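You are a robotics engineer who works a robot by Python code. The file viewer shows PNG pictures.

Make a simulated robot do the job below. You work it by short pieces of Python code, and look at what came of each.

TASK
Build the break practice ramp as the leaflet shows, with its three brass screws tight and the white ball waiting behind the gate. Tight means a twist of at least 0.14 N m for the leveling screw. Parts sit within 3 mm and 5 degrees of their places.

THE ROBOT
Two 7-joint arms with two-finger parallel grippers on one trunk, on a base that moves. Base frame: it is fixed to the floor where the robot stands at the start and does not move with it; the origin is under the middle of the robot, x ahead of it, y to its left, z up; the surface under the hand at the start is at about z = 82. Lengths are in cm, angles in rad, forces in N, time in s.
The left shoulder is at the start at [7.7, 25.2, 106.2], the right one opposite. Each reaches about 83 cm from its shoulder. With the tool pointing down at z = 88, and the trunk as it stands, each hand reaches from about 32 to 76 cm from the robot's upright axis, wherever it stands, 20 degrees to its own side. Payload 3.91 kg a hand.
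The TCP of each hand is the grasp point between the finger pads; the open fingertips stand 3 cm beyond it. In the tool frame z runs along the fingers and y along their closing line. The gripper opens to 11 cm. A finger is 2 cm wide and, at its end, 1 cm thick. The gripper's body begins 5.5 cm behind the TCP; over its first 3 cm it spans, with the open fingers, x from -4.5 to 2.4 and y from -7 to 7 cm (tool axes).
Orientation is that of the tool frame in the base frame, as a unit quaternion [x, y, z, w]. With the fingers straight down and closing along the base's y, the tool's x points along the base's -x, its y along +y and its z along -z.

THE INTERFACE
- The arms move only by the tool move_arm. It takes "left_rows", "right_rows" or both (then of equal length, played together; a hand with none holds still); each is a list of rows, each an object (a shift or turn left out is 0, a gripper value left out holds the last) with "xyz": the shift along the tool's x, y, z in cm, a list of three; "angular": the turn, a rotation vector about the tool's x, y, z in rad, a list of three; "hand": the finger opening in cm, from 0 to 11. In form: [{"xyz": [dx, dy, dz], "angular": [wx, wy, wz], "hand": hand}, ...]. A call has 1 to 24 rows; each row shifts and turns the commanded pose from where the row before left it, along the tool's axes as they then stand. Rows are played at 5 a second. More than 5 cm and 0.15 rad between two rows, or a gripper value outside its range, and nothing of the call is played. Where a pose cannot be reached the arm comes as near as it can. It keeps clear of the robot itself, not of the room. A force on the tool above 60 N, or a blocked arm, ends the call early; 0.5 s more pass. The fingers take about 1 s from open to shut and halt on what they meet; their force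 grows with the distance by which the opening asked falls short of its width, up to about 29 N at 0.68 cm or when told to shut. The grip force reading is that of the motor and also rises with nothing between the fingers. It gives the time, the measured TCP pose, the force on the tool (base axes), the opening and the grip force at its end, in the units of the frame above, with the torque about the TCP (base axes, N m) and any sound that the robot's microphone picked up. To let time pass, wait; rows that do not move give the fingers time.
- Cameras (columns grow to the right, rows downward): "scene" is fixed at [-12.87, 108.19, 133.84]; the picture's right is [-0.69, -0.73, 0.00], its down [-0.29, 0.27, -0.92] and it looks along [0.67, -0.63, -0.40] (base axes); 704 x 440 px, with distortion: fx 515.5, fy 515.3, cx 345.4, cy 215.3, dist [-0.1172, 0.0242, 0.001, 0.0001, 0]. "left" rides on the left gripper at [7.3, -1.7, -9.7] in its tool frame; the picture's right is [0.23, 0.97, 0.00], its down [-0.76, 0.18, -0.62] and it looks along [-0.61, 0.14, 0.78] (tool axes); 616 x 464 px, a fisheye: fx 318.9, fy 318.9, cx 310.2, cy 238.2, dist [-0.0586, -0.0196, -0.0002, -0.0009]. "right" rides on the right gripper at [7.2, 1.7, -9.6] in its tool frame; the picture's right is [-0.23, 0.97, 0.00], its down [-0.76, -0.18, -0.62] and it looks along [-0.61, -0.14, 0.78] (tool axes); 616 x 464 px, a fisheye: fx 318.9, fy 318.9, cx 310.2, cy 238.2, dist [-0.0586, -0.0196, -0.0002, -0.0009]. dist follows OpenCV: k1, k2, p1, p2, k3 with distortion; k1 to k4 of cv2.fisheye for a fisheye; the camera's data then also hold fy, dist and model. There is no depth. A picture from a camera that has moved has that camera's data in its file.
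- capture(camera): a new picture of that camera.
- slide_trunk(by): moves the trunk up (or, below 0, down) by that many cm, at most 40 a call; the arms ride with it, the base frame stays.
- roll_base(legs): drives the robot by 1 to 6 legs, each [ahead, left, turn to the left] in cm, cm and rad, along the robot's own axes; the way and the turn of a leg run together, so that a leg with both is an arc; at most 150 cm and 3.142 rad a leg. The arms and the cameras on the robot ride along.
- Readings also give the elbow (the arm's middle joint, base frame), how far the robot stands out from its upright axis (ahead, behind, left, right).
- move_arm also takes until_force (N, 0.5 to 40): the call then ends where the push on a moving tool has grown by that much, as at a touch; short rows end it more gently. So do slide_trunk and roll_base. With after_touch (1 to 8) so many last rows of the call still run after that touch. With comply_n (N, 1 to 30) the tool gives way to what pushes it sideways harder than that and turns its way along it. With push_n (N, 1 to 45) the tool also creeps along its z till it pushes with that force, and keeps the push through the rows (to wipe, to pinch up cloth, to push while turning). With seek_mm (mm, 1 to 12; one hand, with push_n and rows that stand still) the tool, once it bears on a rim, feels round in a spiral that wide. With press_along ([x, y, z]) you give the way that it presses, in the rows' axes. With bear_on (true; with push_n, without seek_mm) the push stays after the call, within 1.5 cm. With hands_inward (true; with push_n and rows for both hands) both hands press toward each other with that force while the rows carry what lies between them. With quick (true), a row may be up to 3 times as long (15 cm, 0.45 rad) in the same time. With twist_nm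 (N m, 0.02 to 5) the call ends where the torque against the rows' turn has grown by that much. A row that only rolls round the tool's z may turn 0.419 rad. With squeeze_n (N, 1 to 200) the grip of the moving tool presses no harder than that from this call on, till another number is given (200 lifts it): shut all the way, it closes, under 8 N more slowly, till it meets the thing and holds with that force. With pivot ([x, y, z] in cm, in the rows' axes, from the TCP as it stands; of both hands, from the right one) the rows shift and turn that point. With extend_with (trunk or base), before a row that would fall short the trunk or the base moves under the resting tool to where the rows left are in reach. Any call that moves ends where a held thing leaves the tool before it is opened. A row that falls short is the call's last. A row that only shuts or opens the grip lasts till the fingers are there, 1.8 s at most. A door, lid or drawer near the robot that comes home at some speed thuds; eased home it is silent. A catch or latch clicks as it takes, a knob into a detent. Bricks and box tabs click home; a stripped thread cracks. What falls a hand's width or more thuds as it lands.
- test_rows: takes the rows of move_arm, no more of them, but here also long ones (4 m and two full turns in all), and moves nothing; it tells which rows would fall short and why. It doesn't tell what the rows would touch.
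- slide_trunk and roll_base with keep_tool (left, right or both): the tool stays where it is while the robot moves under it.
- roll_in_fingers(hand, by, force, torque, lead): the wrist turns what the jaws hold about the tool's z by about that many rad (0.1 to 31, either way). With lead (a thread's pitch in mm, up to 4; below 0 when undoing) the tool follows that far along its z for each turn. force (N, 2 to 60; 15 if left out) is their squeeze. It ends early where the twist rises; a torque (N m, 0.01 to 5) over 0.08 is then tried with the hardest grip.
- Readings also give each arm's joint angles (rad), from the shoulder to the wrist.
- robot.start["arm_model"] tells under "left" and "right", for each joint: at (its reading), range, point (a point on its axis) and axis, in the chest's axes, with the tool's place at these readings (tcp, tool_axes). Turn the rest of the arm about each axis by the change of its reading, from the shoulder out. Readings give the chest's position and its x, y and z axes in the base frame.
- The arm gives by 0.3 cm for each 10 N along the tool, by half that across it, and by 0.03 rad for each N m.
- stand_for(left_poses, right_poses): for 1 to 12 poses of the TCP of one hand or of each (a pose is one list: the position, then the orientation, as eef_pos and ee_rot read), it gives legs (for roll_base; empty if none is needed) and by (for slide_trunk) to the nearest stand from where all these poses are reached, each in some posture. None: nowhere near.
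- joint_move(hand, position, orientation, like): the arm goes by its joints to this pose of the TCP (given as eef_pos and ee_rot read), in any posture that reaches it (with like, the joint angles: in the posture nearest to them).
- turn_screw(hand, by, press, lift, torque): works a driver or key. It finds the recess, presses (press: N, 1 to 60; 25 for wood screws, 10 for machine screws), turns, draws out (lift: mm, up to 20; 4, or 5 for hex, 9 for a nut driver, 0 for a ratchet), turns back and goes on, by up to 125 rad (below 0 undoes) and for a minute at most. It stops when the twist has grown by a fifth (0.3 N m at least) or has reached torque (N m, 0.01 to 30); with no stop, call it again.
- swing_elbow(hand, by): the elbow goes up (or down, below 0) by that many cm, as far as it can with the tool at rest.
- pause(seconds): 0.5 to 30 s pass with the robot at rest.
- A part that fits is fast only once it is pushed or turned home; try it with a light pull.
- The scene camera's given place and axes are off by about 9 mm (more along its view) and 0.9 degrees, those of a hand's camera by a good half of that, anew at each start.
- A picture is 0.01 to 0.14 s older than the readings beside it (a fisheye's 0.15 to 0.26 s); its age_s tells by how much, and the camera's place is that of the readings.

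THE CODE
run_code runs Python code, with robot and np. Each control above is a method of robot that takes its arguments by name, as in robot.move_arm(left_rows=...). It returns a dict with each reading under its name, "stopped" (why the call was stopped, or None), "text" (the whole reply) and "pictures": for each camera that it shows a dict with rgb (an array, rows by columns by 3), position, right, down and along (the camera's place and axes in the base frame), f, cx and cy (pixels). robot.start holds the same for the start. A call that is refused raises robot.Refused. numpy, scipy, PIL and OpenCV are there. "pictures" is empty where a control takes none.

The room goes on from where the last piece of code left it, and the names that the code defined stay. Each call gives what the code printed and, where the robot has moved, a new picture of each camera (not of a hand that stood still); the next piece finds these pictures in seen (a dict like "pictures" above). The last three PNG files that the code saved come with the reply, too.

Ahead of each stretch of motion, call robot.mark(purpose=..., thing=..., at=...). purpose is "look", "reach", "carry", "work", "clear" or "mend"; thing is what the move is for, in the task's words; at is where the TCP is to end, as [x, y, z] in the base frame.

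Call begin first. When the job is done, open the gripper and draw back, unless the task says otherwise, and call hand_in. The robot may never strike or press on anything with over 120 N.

Request:
begin()

```text
The code runs in /workdir/runs/start0.
time: 0.0
left_eef_pos: [27.47, 39.34, 113.67]
left_ee_rot: [-0.001, 1.0, -0.001, 0.001]
left_wrist_force: [0.1, -0.8, -0.3]
left_torque: [0.01, 0.01, -0.01]
left_gripper_width: 10.99
left_grasp_force: 0.1
left_joint angles: [1.086, 2.178, 0.091, 2.142, 2.395, -1.777, 0.522]
left_elbow: [1.12, 52.43, 124.36]
right_eef_pos: [43.09, 2.75, 117.23]
right_ee_rot: [0.0, 1.0, 0.0, 0.001]
right_wrist_force: [-0.8, 0.3, -0.1]
right_torque: [-0.02, 0.0, 0.0]
right_gripper_width: 10.99
right_grasp_force: 0.2
right_joint angles: [2.601, 0.049, -1.222, 1.325, -1.168, 2.011, -1.691]
right_elbow: [37.32, -24.13, 121.84]
trunk travel left (down, up): [-32.5, 18.9]
robot x, y, heading: [0.0, -0.19, 0.001]
stands out: [48.0, 31.1, 60.5, 31.8]
chest position: [5.94, -0.08, 107.23]
chest axes: [[0.8457, 0.0, -0.5337], [0.0, 1.0, 0.0], [0.5337, 0.0, 0.8457]]
at 0 s; pictures: scene, right, left
```

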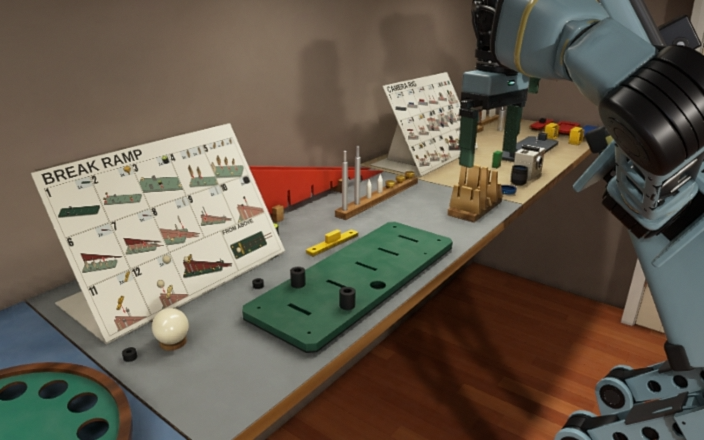

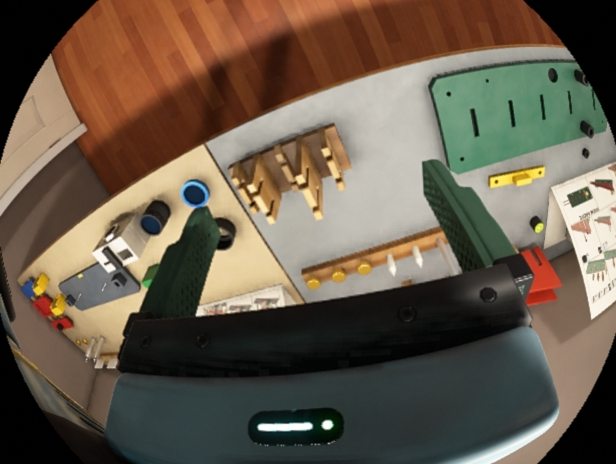

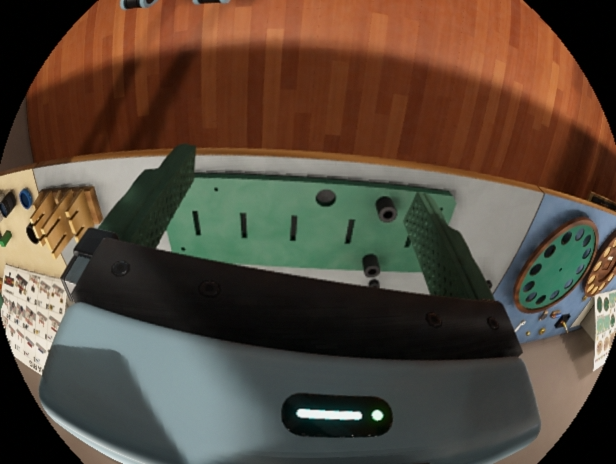

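```python
import numpy as np, cv2, os
from PIL import Image
print(robot.start.keys())
P=robot.start['pictures']
for k,v in P.items():
    print(k,{a:(b if a!='rgb' else b.shape) for a,b in v.items()})
def save(img,name,box=None,s=3):
    im=img if box is None else img[box[1]:box[3],box[0]:box[2]]
    im=cv2.resize(np.ascontiguousarray(im),None,fx=s,fy=s,interpolation=cv2.INTER_CUBIC)
    Image.fromarray(im).save(name)
save(P['scene']['rgb'],'a.png',(20,110,300,350),5)
save(P['scene']['rgb'],'b.png',(230,110,530,360),4)
save(P['right']['rgb'],'c.png',(200,40,616,340),3)
print(robot.start['arm_model'])
print(os.getcwd(), os.listdir('.'))
```

```text
dict_keys(['stopped', 'text', 'time', 'left_eef_pos', 'left_ee_rot', 'left_wrist_force', 'left_torque', 'left_gripper_width', 'left_grasp_force', 'left_joint angles', 'left_elbow', 'right_eef_pos', 'right_ee_rot', 'right_wrist_force', 'right_torque', 'right_gripper_width', 'right_grasp_force', 'right_joint angles', 'right_elbow', 'trunk travel left (down, up)', 'robot x, y, heading', 'stands out', 'chest position', 'chest axes', 'pictures', 'arm_model'])
scene {'position': array([-12.87, 108.19, 133.84]), 'right': array([-0.6882, -0.7255,  0.    ]), 'down': array([-0.2875,  0.2727, -0.9181]), 'along': array([ 0.6661, -0.6319, -0.3962]), 'f': 515.5, 'cx': 345.4, 'cy': 215.3, 'fy': 515.3, 'dist': array([-1.172e-01,  2.420e-02,  1.000e-03,  1.000e-04,  0.000e+00]), 'model': 'radial', 'age_s': 0.027, 'rgb': (440, 704, 3)}
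right {'position': array([ 35.84,   4.35, 126.96]), 'right': array([ 2.270e-01,  9.739e-01, -4.000e-04]), 'down': array([ 0.7618, -0.1773,  0.6231]), 'along': array([ 0.6068, -0.1418, -0.7822]), 'f': 318.9, 'cx': 310.2, 'cy': 238.2, 'fy': 318.9, 'dist': array([-0.0586, -0.0196, -0.0002, -0.0009]), 'model': 'fisheye', 'age_s': 0.17, 'rgb': (464, 616, 3)}
left {'position': array([ 20.09,  37.8 , 123.57]), 'right': array([-0.2276,  0.9737,  0.001 ]), 'down': array([0.7605, 0.1771, 0.6248]), 'along': array([ 0.6082,  0.1429, -0.7808]), 'f': 318.9, 'cx': 310.2, 'cy': 238.2, 'fy': 318.9, 'dist': array([-0.0586, -0.0196, -0.0002, -0.0009]), 'model': 'fisheye', 'age_s': 0.174, 'rgb': (464, 616, 3)}
{'left': {'at': [1.08542, 2.17747, 0.09093, 2.14187, 2.39459, -1.77657, 0.52273], 'range': [[-1.15192, 2.96706], [-0.40143, 2.56563], [-2.56563, 2.56563], [0.03491, 2.51327], [-2.86234, 2.86234], [-2.00713, 2.00713], [-3.00197, 3.00197]], 'point': [[2.0, 18.2, 0.0], [2.0, 25.2, 0.0], [-3.03, 33.4, 2.66], [-13.59, 52.39, 11.6], [-8.24, 49.58, 19.91], [4.46, 39.39, 33.0], [7.41, 39.4, 28.36]], 'axis': [[0.0, -1.0, 0.0], [0.4665, 0.0, 0.8845], [0.5042, -0.8216, -0.266], [0.7661, 0.5677, -0.3014], [-0.6079, 0.4877, -0.6265], [-0.4203, -0.8672, -0.2672], [-0.5353, -0.0009, 0.8447]], 'slides': [False, False, False, False, False, False, False], 'tcp': [14.63, 39.41, 16.95], 'tool_axes': [[-0.8447, -0.0014, -0.5353], [-0.0016, 1.0, 0.0], [0.5353, 0.0009, -0.8447]]}, 'right': {'at': [2.59984, 0.04904, -1.22243, 1.32436, -1.16763, 2.00992, -1.69192], 'range': [[-1.15192, 2.96706], [-0.40143, 2.56563], [-2.56563, 2.56563], [0.03491, 2.51327], [-2.86234, 2.86234], [-2.00713, 2.00713], [-3.00197, 3.00197]], 'point': [[2.0, -18.2, 0.0], [2.0, -25.2, 0.0], [7.14, -25.69, 8.54], [18.33, -24.01, 29.13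], [18.7, -16.01, 35.56], [15.89, 2.76, 44.29], [18.82, 2.76, 39.64]], 'axis': [[0.0, -1.0, 0.0], [0.8568, 0.0, -0.5156], [0.515, -0.049, 0.8558], [-0.814, -0.3409, 0.4704], [-0.1349, 0.8985, 0.4177], [-0.839, 0.1207, -0.5305], [0.5344, 0.0, -0.8452]], 'slides': [False, False, False, False, False, False, False], 'tcp': [26.04, 2.76, 28.23], 'tool_axes': [[-0.8452, -0.0002, -0.5344], [-0.0002, 1.0, -0.0001], [0.5344, 0.0, -0.8452]]}}
/workdir/runs/start0 ['now.json', '.link', '.new', 'a.png', '.mark', 'c.png', '.shown', 'printed.txt', 'pics', 'b.png']
at 0 s; pictures: a.png, b.png, c.png
```

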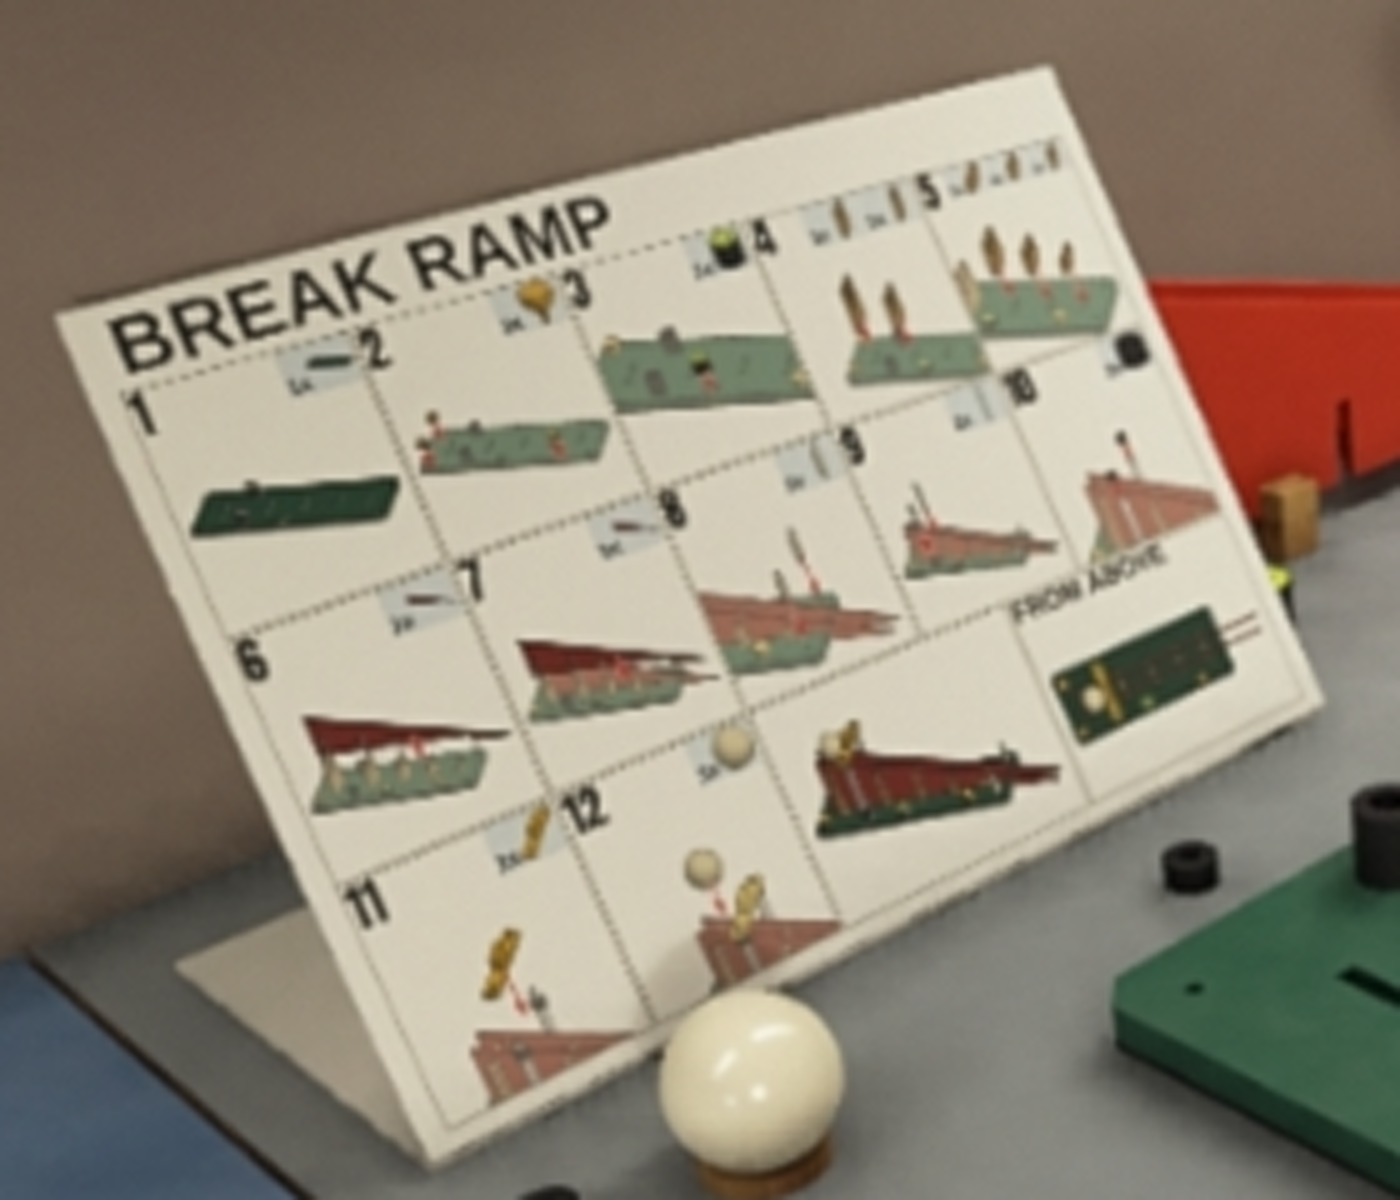

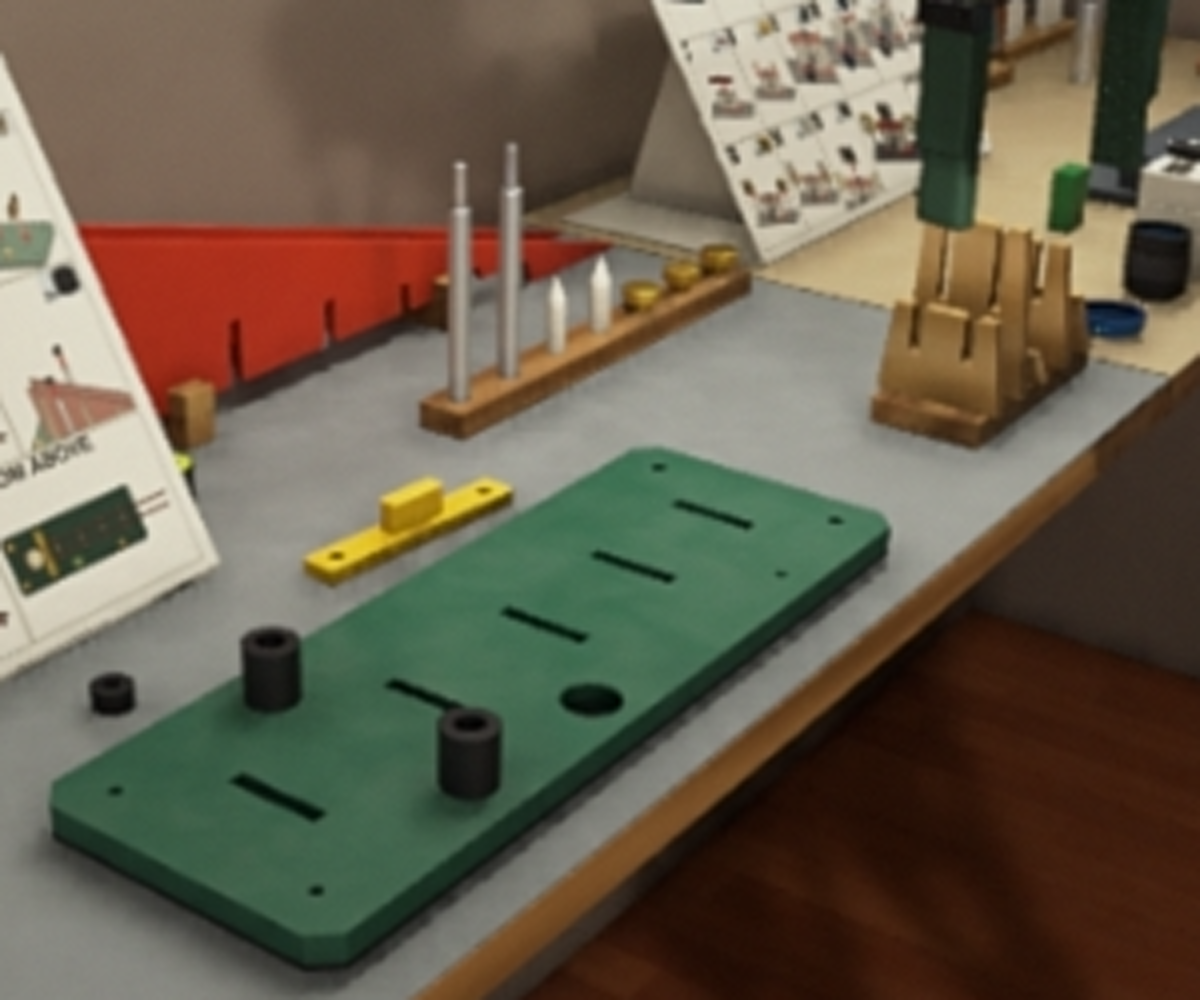

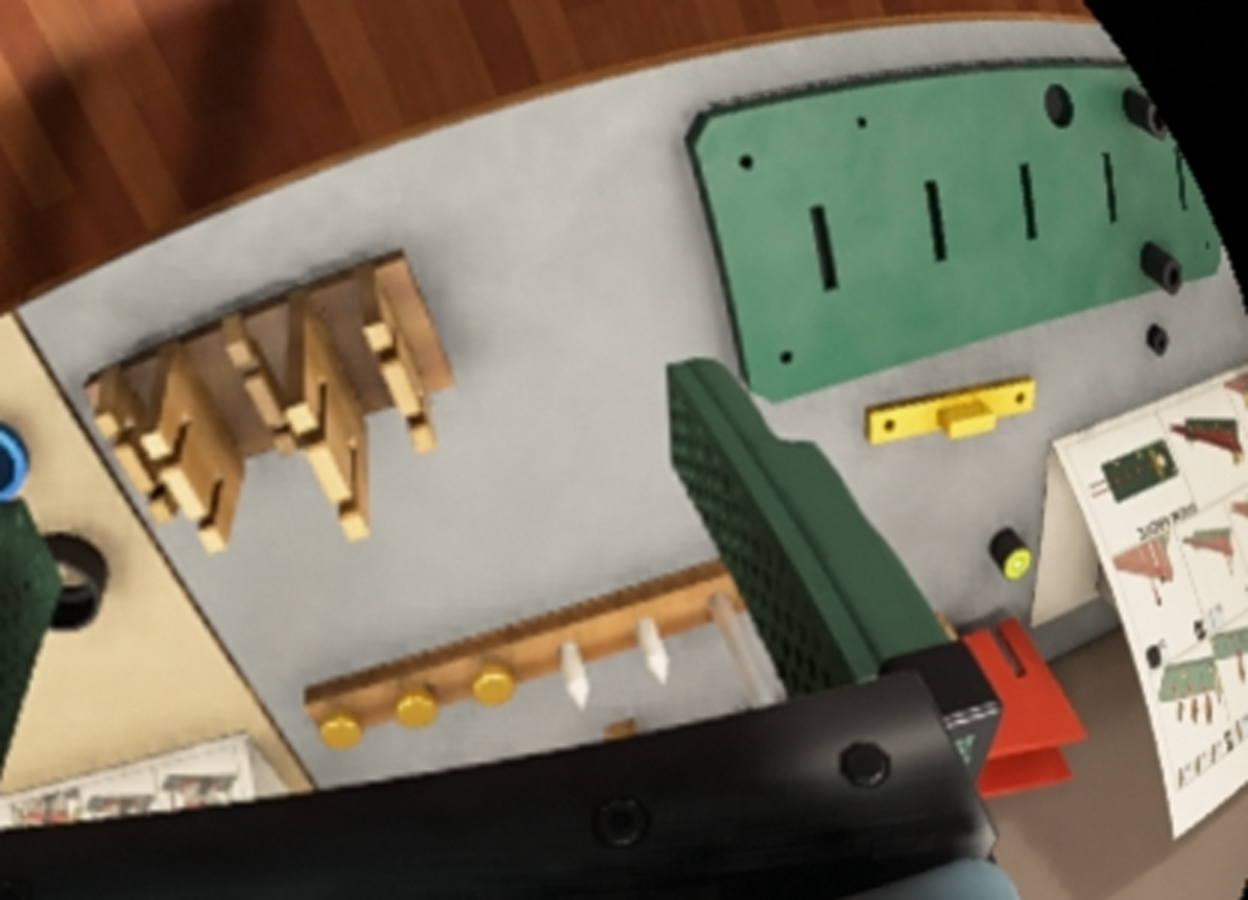

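```python
def proj(c,X):
    X=np.atleast_2d(np.array(X,float))-c['position']
    x=X@c['right'];y=X@c['down'];z=X@c['along']
    d=c['dist']
    if c['model']=='fisheye':
        r=np.hypot(x,y);th=np.arctan2(r,z)
        td=th*(1+d[0]*th**2+d[1]*th**4+d[2]*th**6+d[3]*th**8)
        s=td/np.maximum(r,1e-9)
        u=c['f']*x*s+c['cx'];v=c['fy']*y*s+c['cy']
        bad=th>1.35
    else:
        a=x/z;b=y/z;r2=a*a+b*b
        k=1+d[0]*r2+d[1]*r2**2+d[4]*r2**3
        u=c['f']*(a*k+2*d[2]*a*b+d[3]*(r2+2*a*a))+c['cx']
        v=c['fy']*(b*k+d[2]*(r2+2*b*b)+2*d[3]*a*b)+c['cy']
        bad=(z<=0)|(r2>1.5)
    o=np.stack([u,v],-1);o[bad]=-1e4
    return o
def ray(c,u,v):
    d=c['dist']
    a=(u-c['cx'])/c['f'];b=(v-c['cy'])/c['fy']
    if c['model']=='fisheye':
        td=np.hypot(a,b);th=td
        for _ in range(30):
            f=th*(1+d[0]*th**2+d[1]*th**4+d[2]*th**6+d[3]*th**8)-td
            th-=f/(1+3*d[0]*th**2+5*d[1]*th**4+7*d[2]*th**6+9*d[3]*th**8)
        s=np.sin(th)/max(td,1e-9);w=np.array([a*s,b*s,np.cos(th)])
    else:
        K=np.array([[c['f'],0,c['cx']],[0,c['fy'],c['cy']],[0,0,1]])
        p=cv2.undistortPointsIter(np.array([[[u,v]]],float),K,d,None,None,(3,100,1e-10))[0,0]
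        w=np.array([p[0],p[1],1.])
    r=w[0]*c['right']+w[1]*c['down']+w[2]*c['along']
    return r/np.linalg.norm(r)
def onz(c,u,v,z):
    r=ray(c,u,v);return c['position']+r*(z-c['position'][2])/r[2]
def tri(obs):
    A=np.zeros((3,3));b=np.zeros(3)
    for c,u,v in obs:
        r=ray(c,u,v);M=np.eye(3)-np.outer(r,r);A+=M;b+=M@c['position']
    X=np.linalg.solve(A,b)
    return X,[np.round(proj(c,X)[0]-[u,v],1) for c,u,v in obs]
def plane_view(c,o,eu,ev,w,h,ppc):
    U,V=np.meshgrid(np.arange(int(w*ppc))/ppc,np.arange(int(h*ppc))/ppc)
    X=np.array(o,float)+U[...,None]*np.array(eu,float)+V[...,None]*np.array(ev,float)
    p=proj(c,X.reshape(-1,3)).reshape(U.shape+(2,)).astype(np.float32)
    return cv2.remap(c['rgb'],p[...,0],p[...,1],cv2.INTER_CUBIC)
def top(c,x0,x1,y0,y1,z,ppc=12,grid=5,name=None):
    # picture: up=+x, left=+y
    im=plane_view(c,[x1,y1,z],[0,-1,0],[-1,0,0],y1-y0,x1-x0,ppc).copy()
    if grid:
        for x in np.arange(np.ceil(x0/grid)*grid,x1+1e-6,grid):
            r=int(round((x1-x)*ppc));cv2.line(im,(0,r),(12,r),(0,255,255),1);cv2.putText(im,'%g'%x,(14,r+4),0,0.45,(0,255,255),1)
            for y in np.arange(np.ceil(y0/grid)*grid,y1+1e-6,grid):
                cv2.circle(im,(int(round((y1-y)*ppc)),r),1,(0,255,255),-1)
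        for y in np.arange(np.ceil(y0/grid)*grid,y1+1e-6,grid):
            q=int(round((y1-y)*ppc));cv2.line(im,(q,0),(q,12),(0,255,255),1);cv2.putText(im,'%g'%y,(q-8,26),0,0.45,(0,255,255),1)
    if name:Image.fromarray(im).save(name)
    return im
top(P['scene'],25,95,-25,85,82,12,name='a.png');top(P['right'],25,95,-25,85,82,12,name='b.png');top(P['left'],25,95,-25,85,82,12,name='c.png')
```

```text
at 0 s; pictures: a.png, b.png, c.png
```

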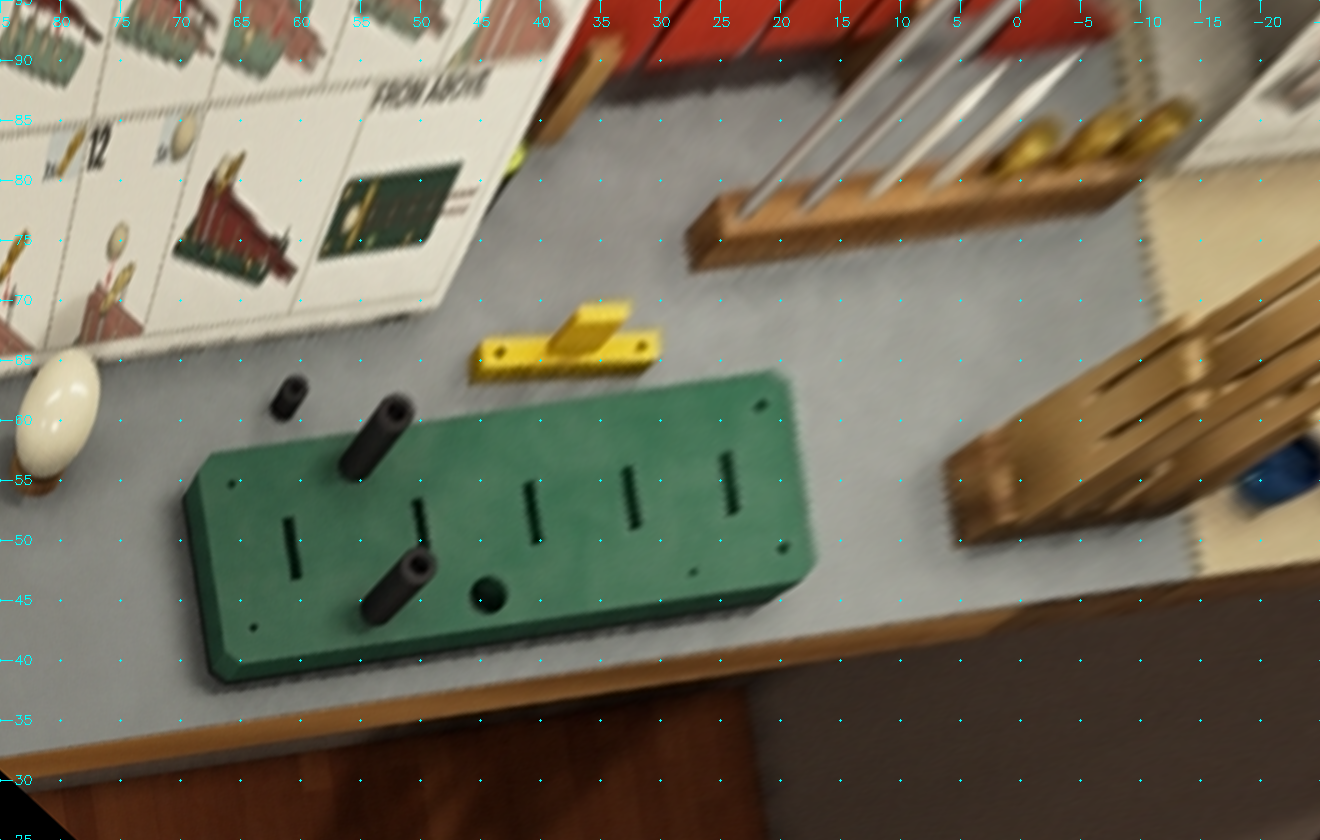

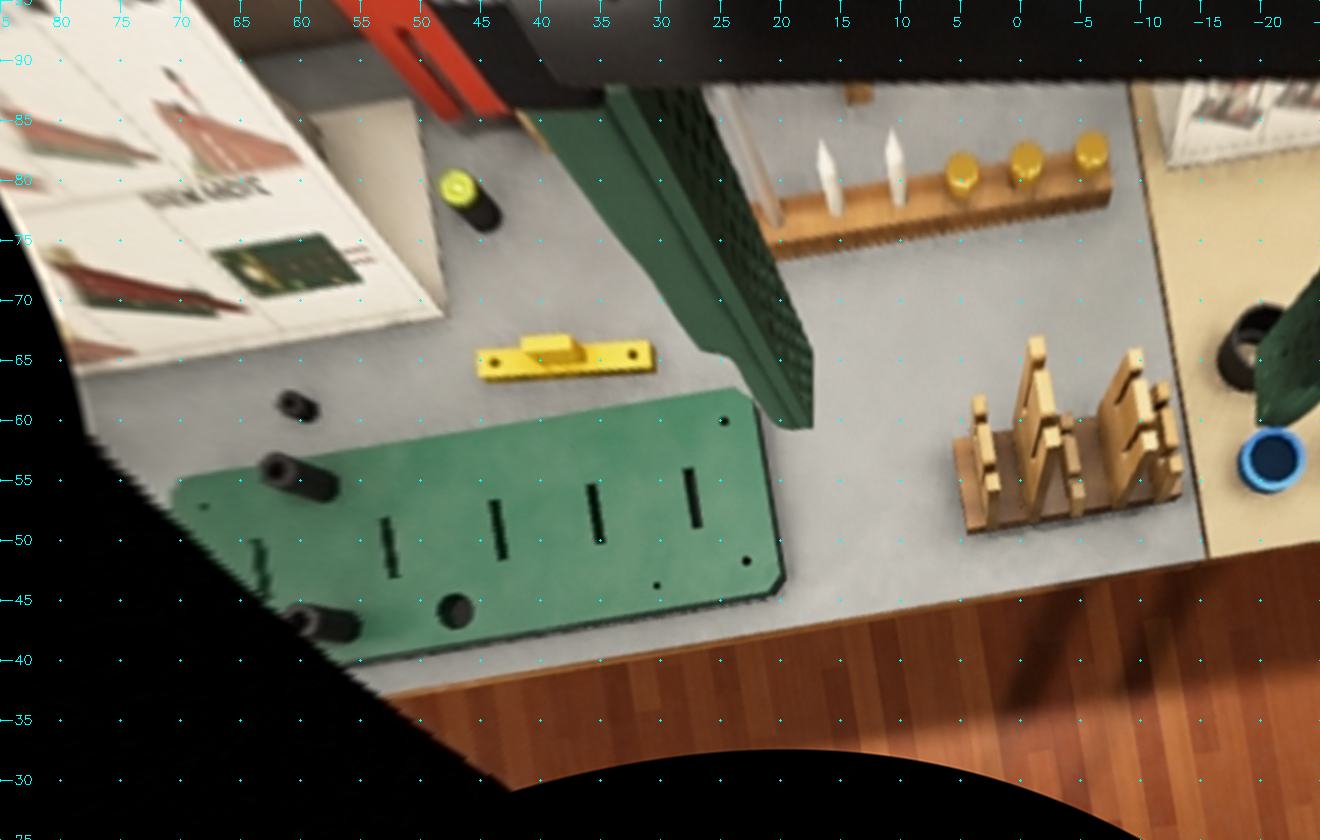

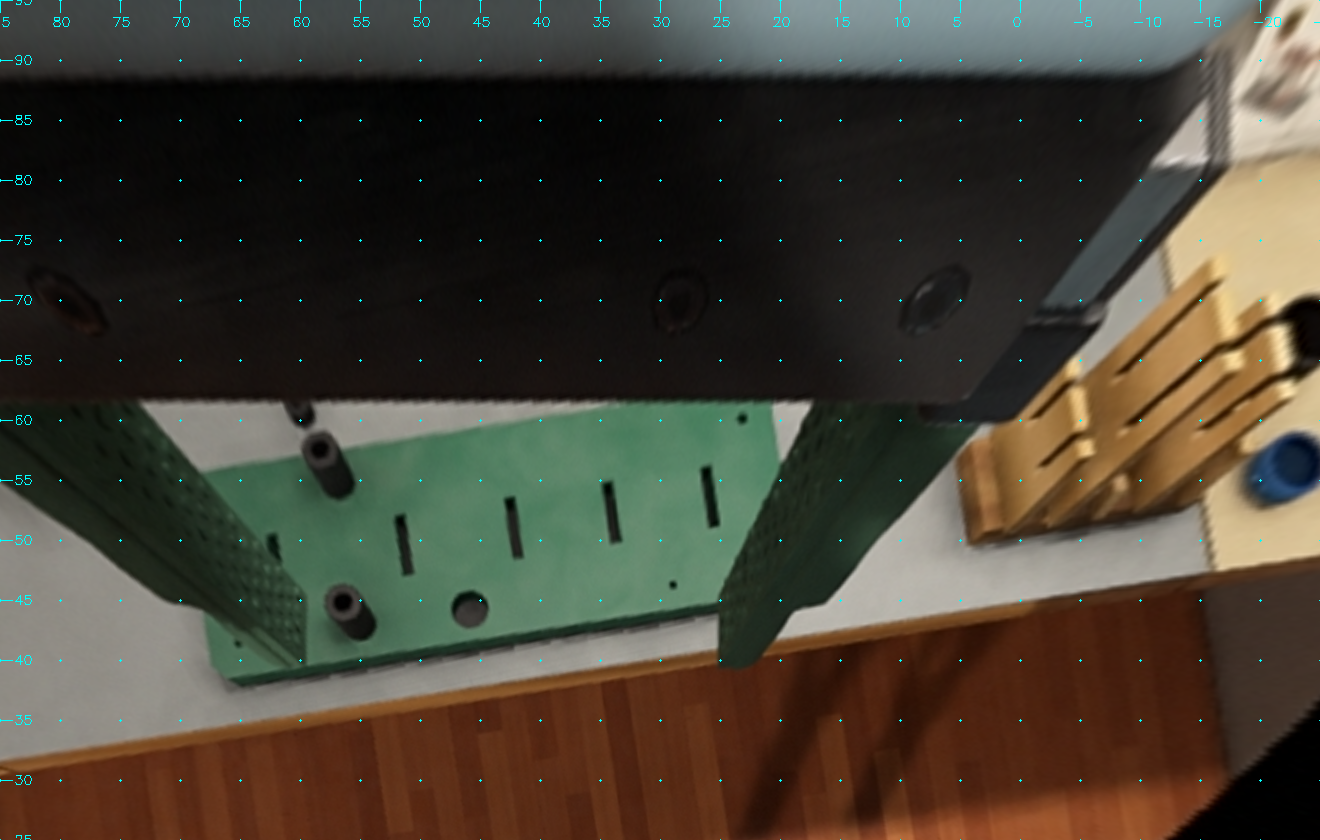

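```python
def grab(cam,n=1):
    cs=[robot.capture(camera=cam)['pictures'][cam] for _ in range(n)]
    c=dict(cs[-1]);c['rgb']=np.clip(np.mean([x['rgb'].astype(float) for x in cs],0)+.5,0,255).astype(np.uint8)
    return c
S0=grab('scene',8);R0=grab('right',6);L0=grab('left',6)
bl=onz(S0,106,342,82.2);br=onz(S0,284.5,251,82.2)
print(bl,br,np.linalg.norm(bl-br))
eu=(br-bl)/np.linalg.norm(br-bl)
# top left: on the plane through bl perpendicular to eu
def onplane(c,u,v,p0,n):
    r=ray(c,u,v);return c['position']+r*((np.array(p0)-c['position'])@n)/(r@n)
tl=onplane(S0,31,173,bl,eu);tr_=onplane(S0,230,123,br,eu)
print(tl,tr_)
ev=(bl-tl);H=np.linalg.norm(ev);ev/=H;W=np.linalg.norm(bl-br);print(W,H)
im=plane_view(S0,tl-eu-ev,eu,ev,W+2,H+2,36)
Image.fromarray(im).save('a.png')
im=plane_view(R0,tl-eu-ev,eu,ev,W+2,H+2,36)
Image.fromarray(im).save('b.png')
print(robot.pause.__doc__)
```

```text
[62.92093285 90.5730021  82.2       ] [68.82711849 49.00901039 82.2       ] 41.98152493702727
[ 78.07572026  92.7264764  108.34315789] [ 83.57333582  51.10442744 108.45375622]
41.98152493702727 30.294714682753796
None
at 0 s; pictures: a.png, b.png
```

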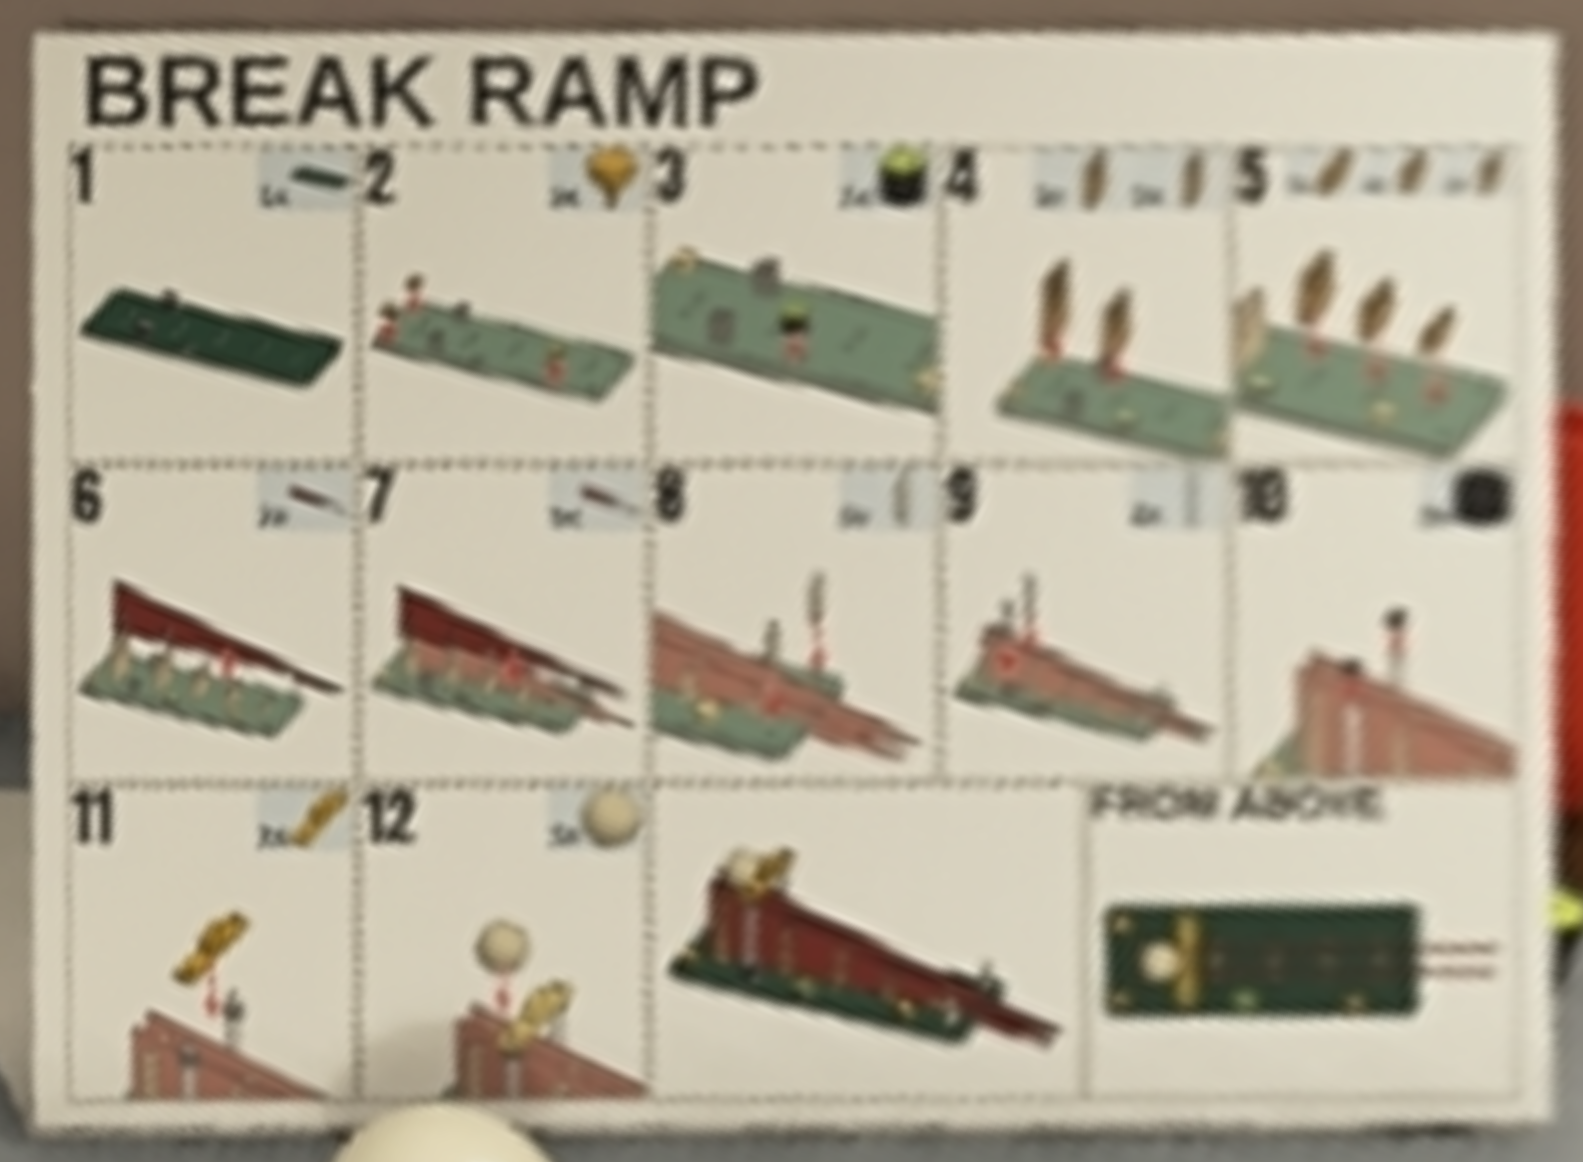

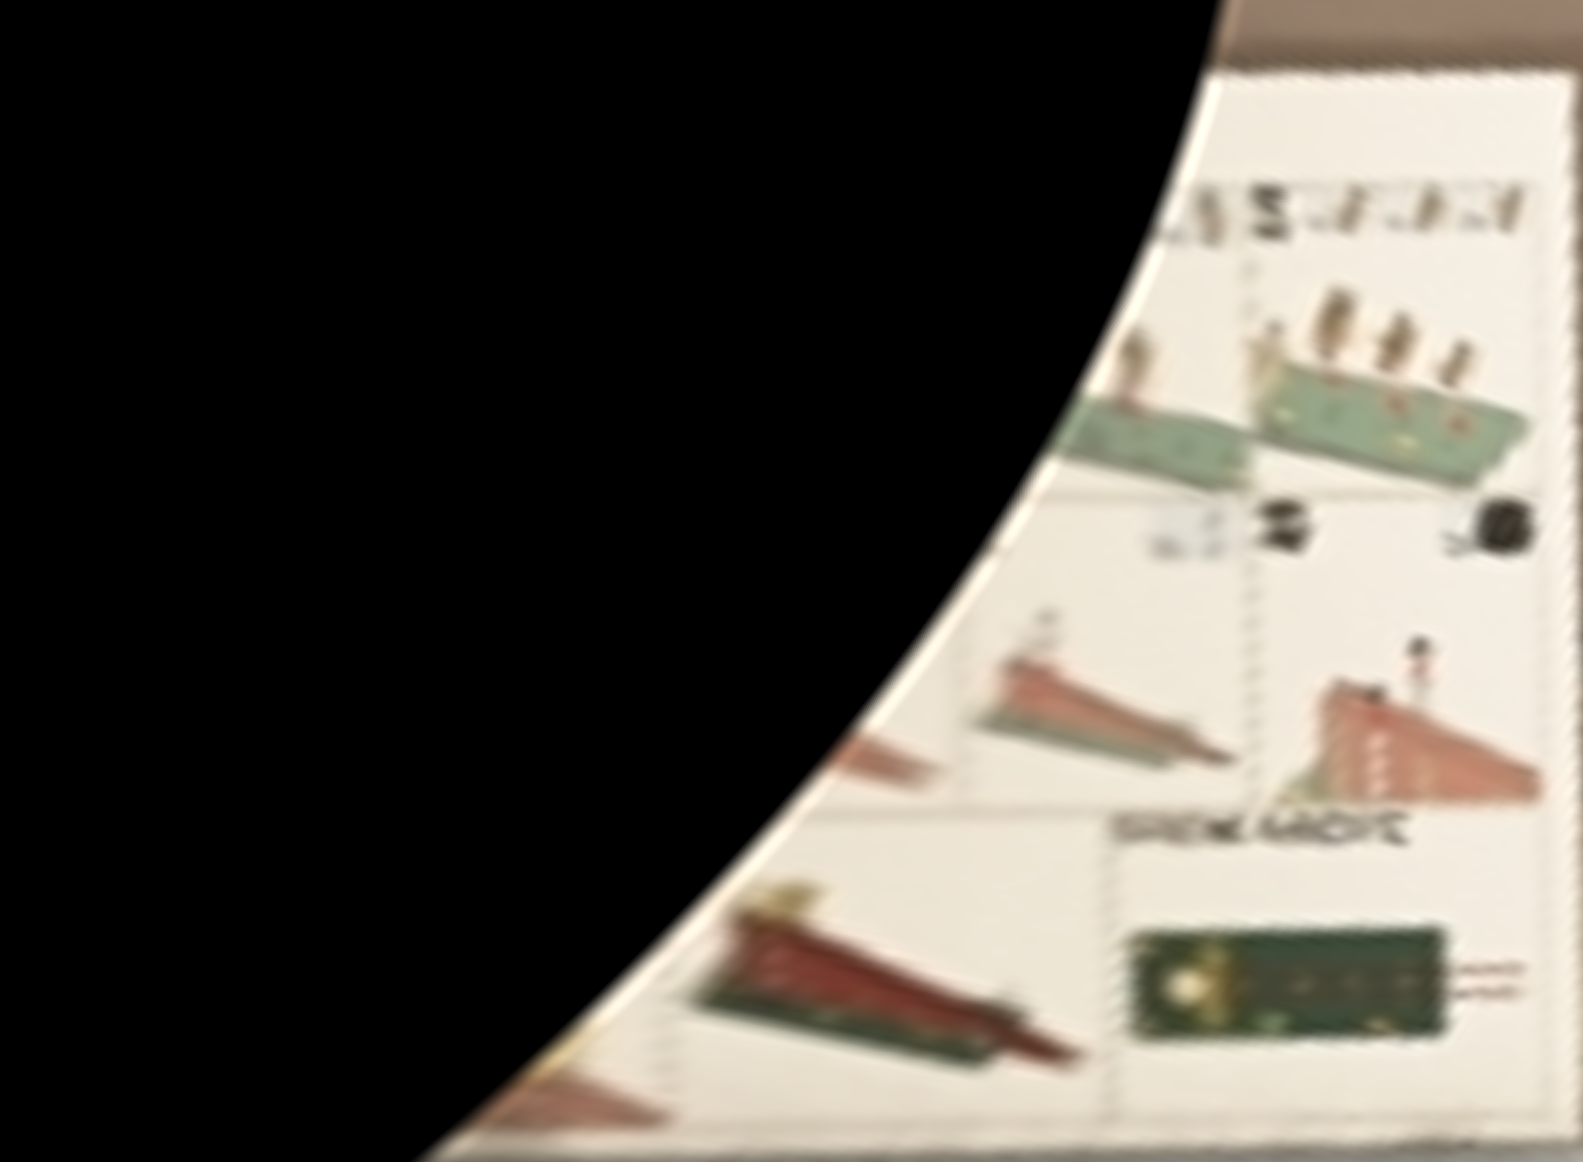

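```python
def zoom(c,box,s,name,step=10):
    img=c['rgb'] if isinstance(c,dict) else c
    x0,y0,x1,y1=[int(b) for b in box]
    M=np.array([[s,0,-x0*s],[0,s,-y0*s]],float)   # pixel centre (x0,y0) -> (0,0)
    im=cv2.warpAffine(np.ascontiguousarray(img),M,(int((x1-x0)*s),int((y1-y0)*s)),flags=cv2.INTER_CUBIC)
    if step:
        for x in range(-(-x0//step)*step,x1,step):
            q=int((x-x0)*s);cv2.line(im,(q,0),(q,8),(0,255,255),1);cv2.putText(im,str(x),(q-12,20),0,0.4,(0,255,255),1)
        for y in range(-(-y0//step)*step,y1,step):
            q=int((y-y0)*s);cv2.line(im,(0,q),(8,q),(0,255,255),1);cv2.putText(im,str(y),(10,q+4),0,0.4,(0,255,255),1)
    if name:Image.fromarray(im).save(name)
    return im
zoom(S0,(240,135,430,265),8,'a.png')
zoom(S0,(430,150,530,235),12,'b.png')
zoom(R0,(220,110,450,305),6,'c.png')
```

```text
at 0 s; pictures: a.png, b.png, c.png
```

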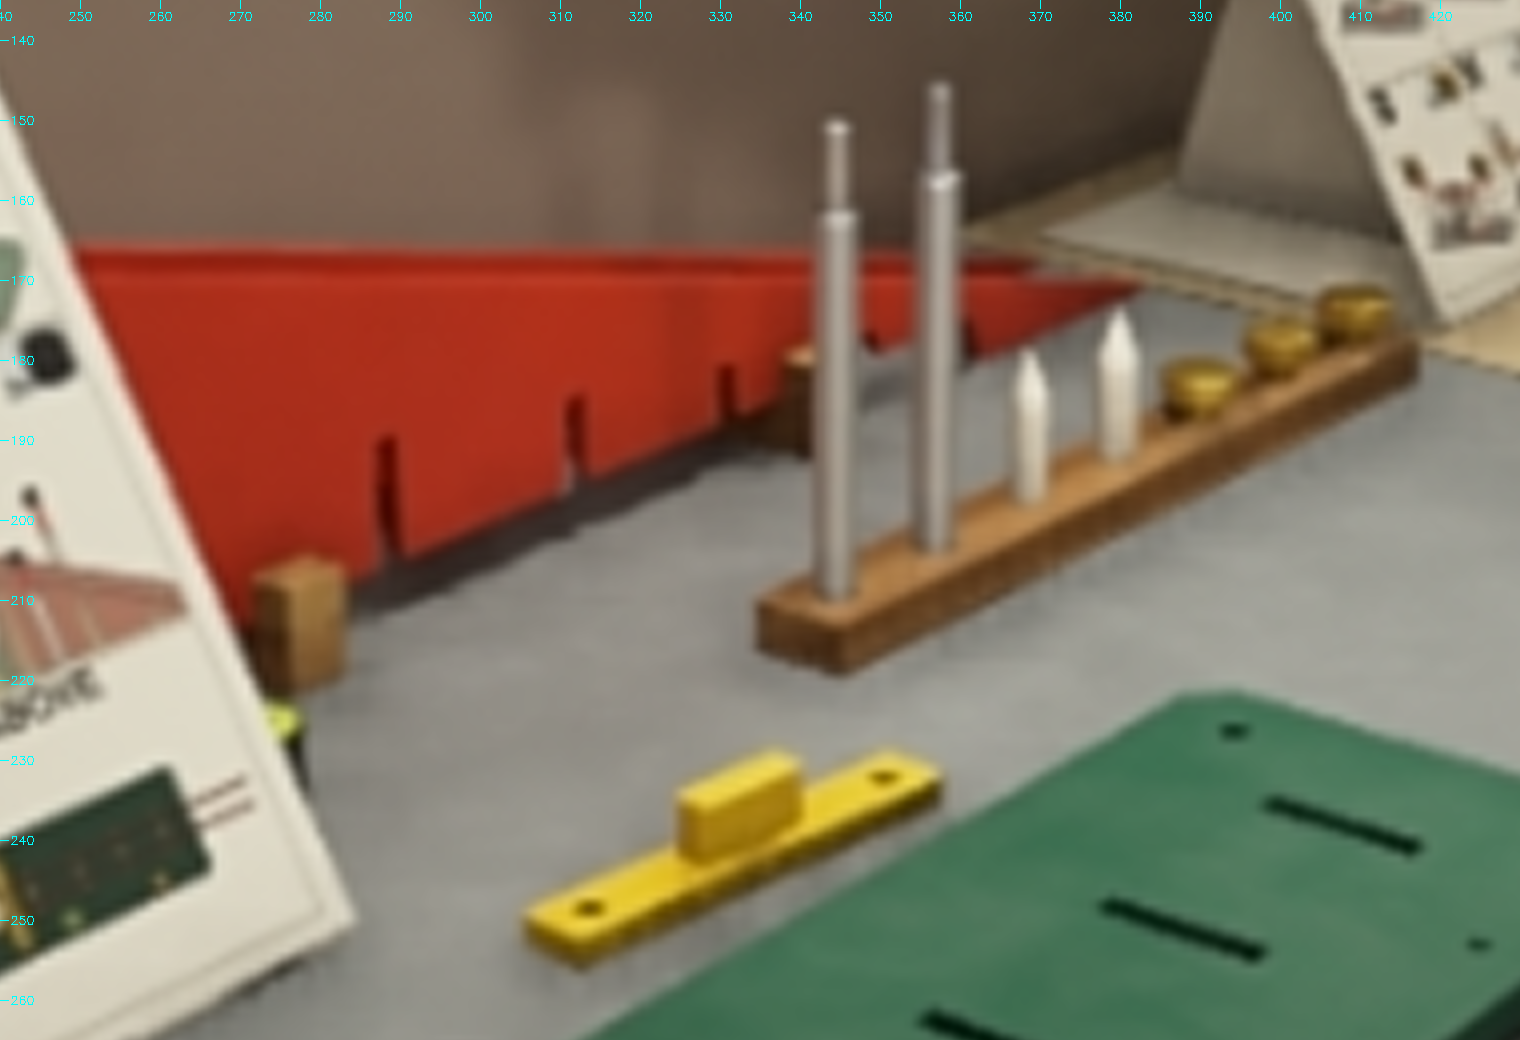

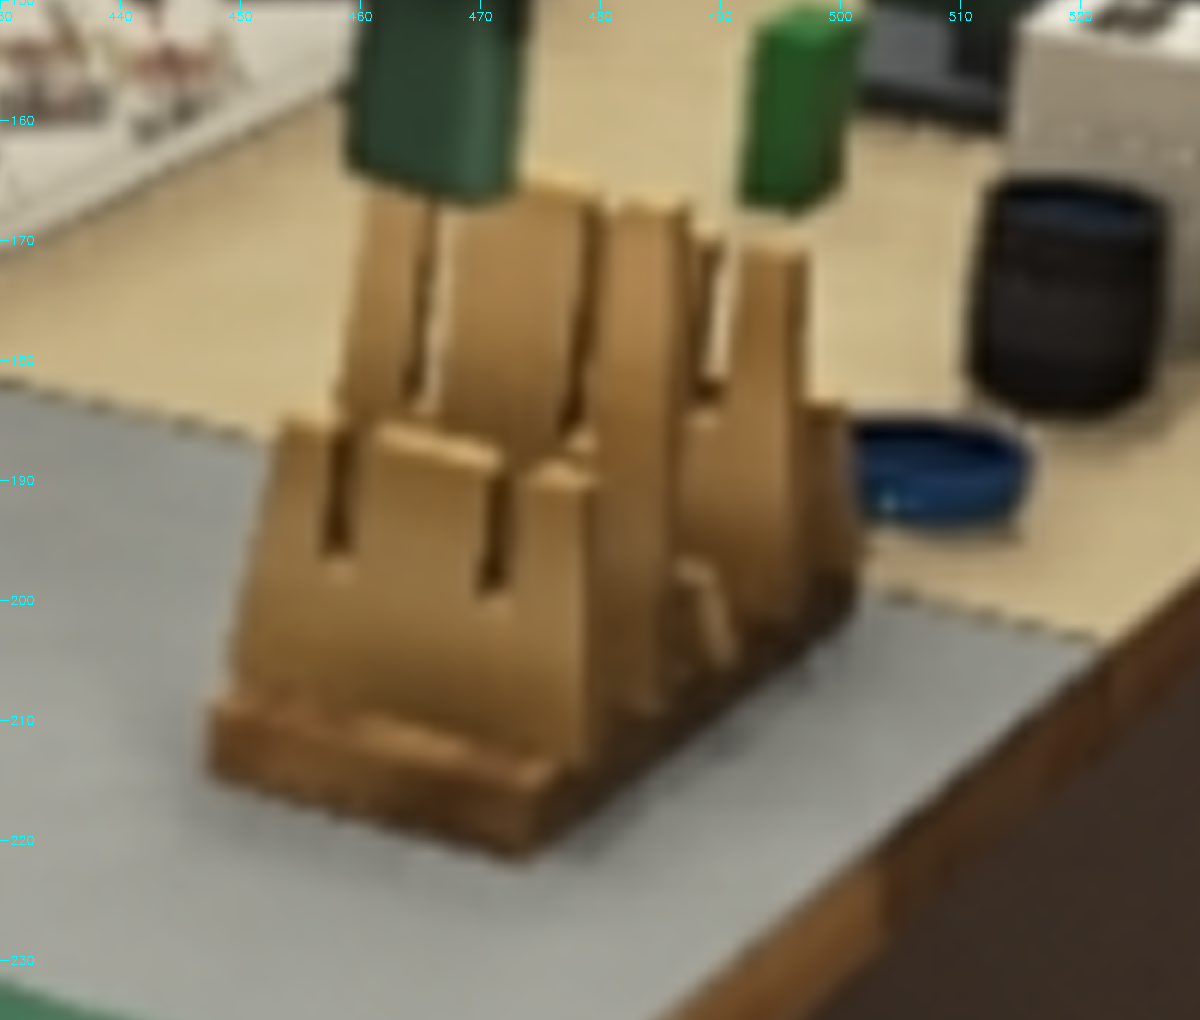

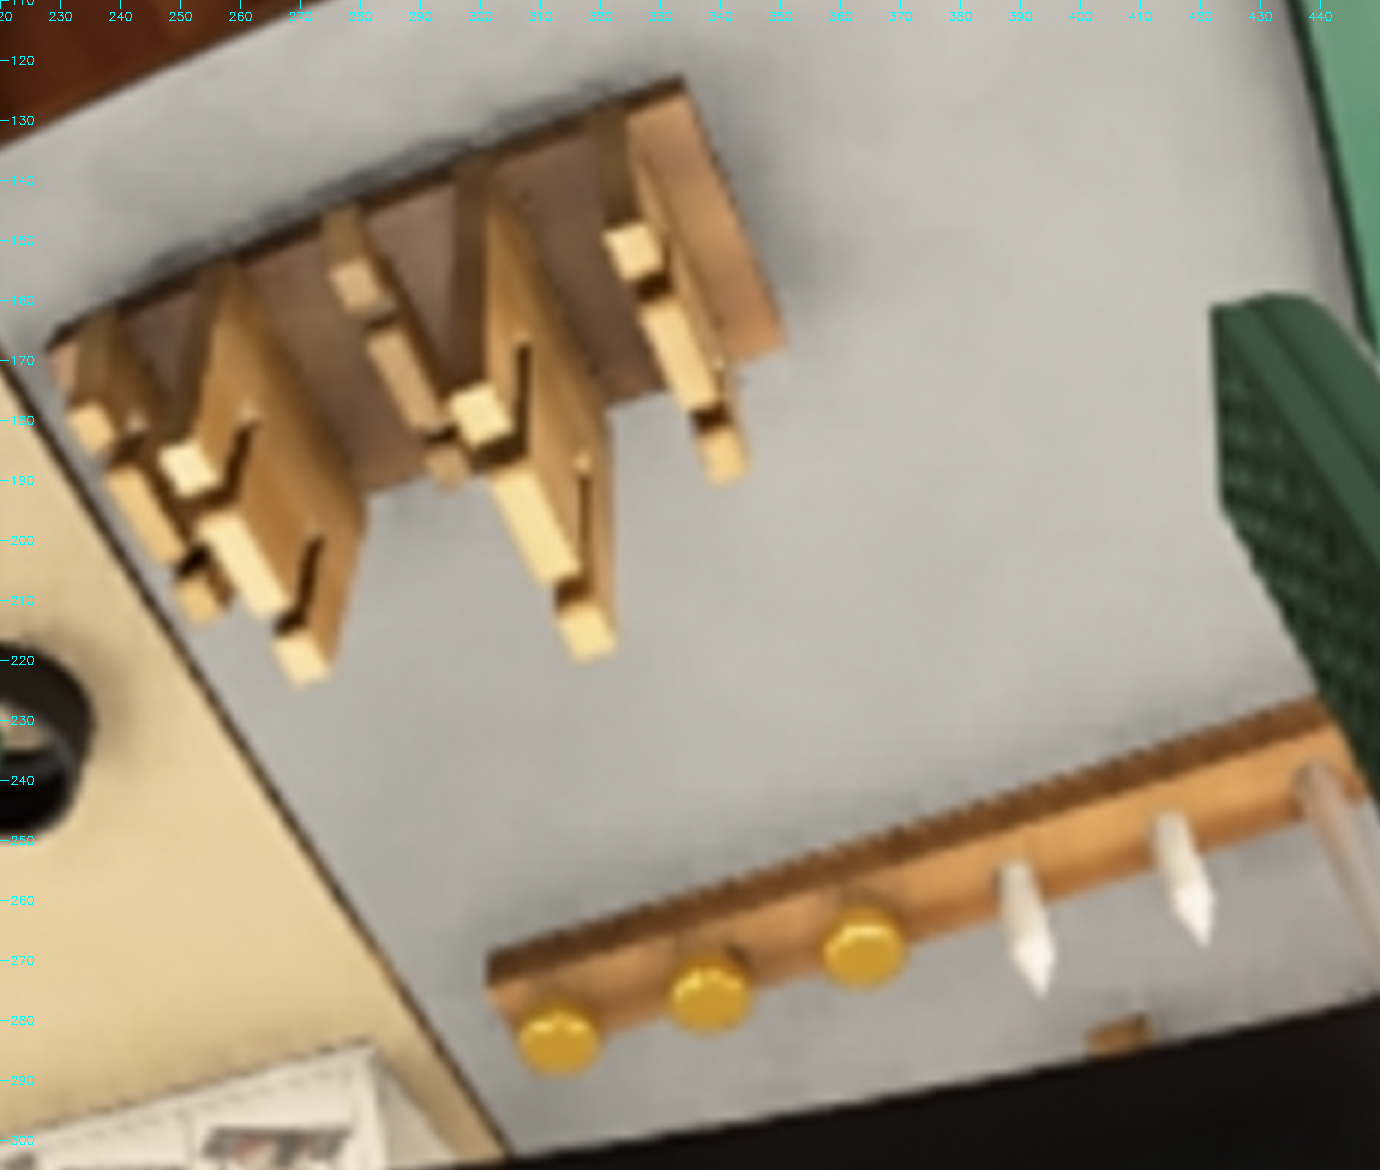

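```python
zoom(S0,(235,210,465,360),6,'a.png')
zoom(R0,(420,50,616,250),6,'b.png')
zoom(L0,(160,160,470,300),5,'c.png')
```

```text
at 0 s; pictures: a.png, b.png, c.png
```

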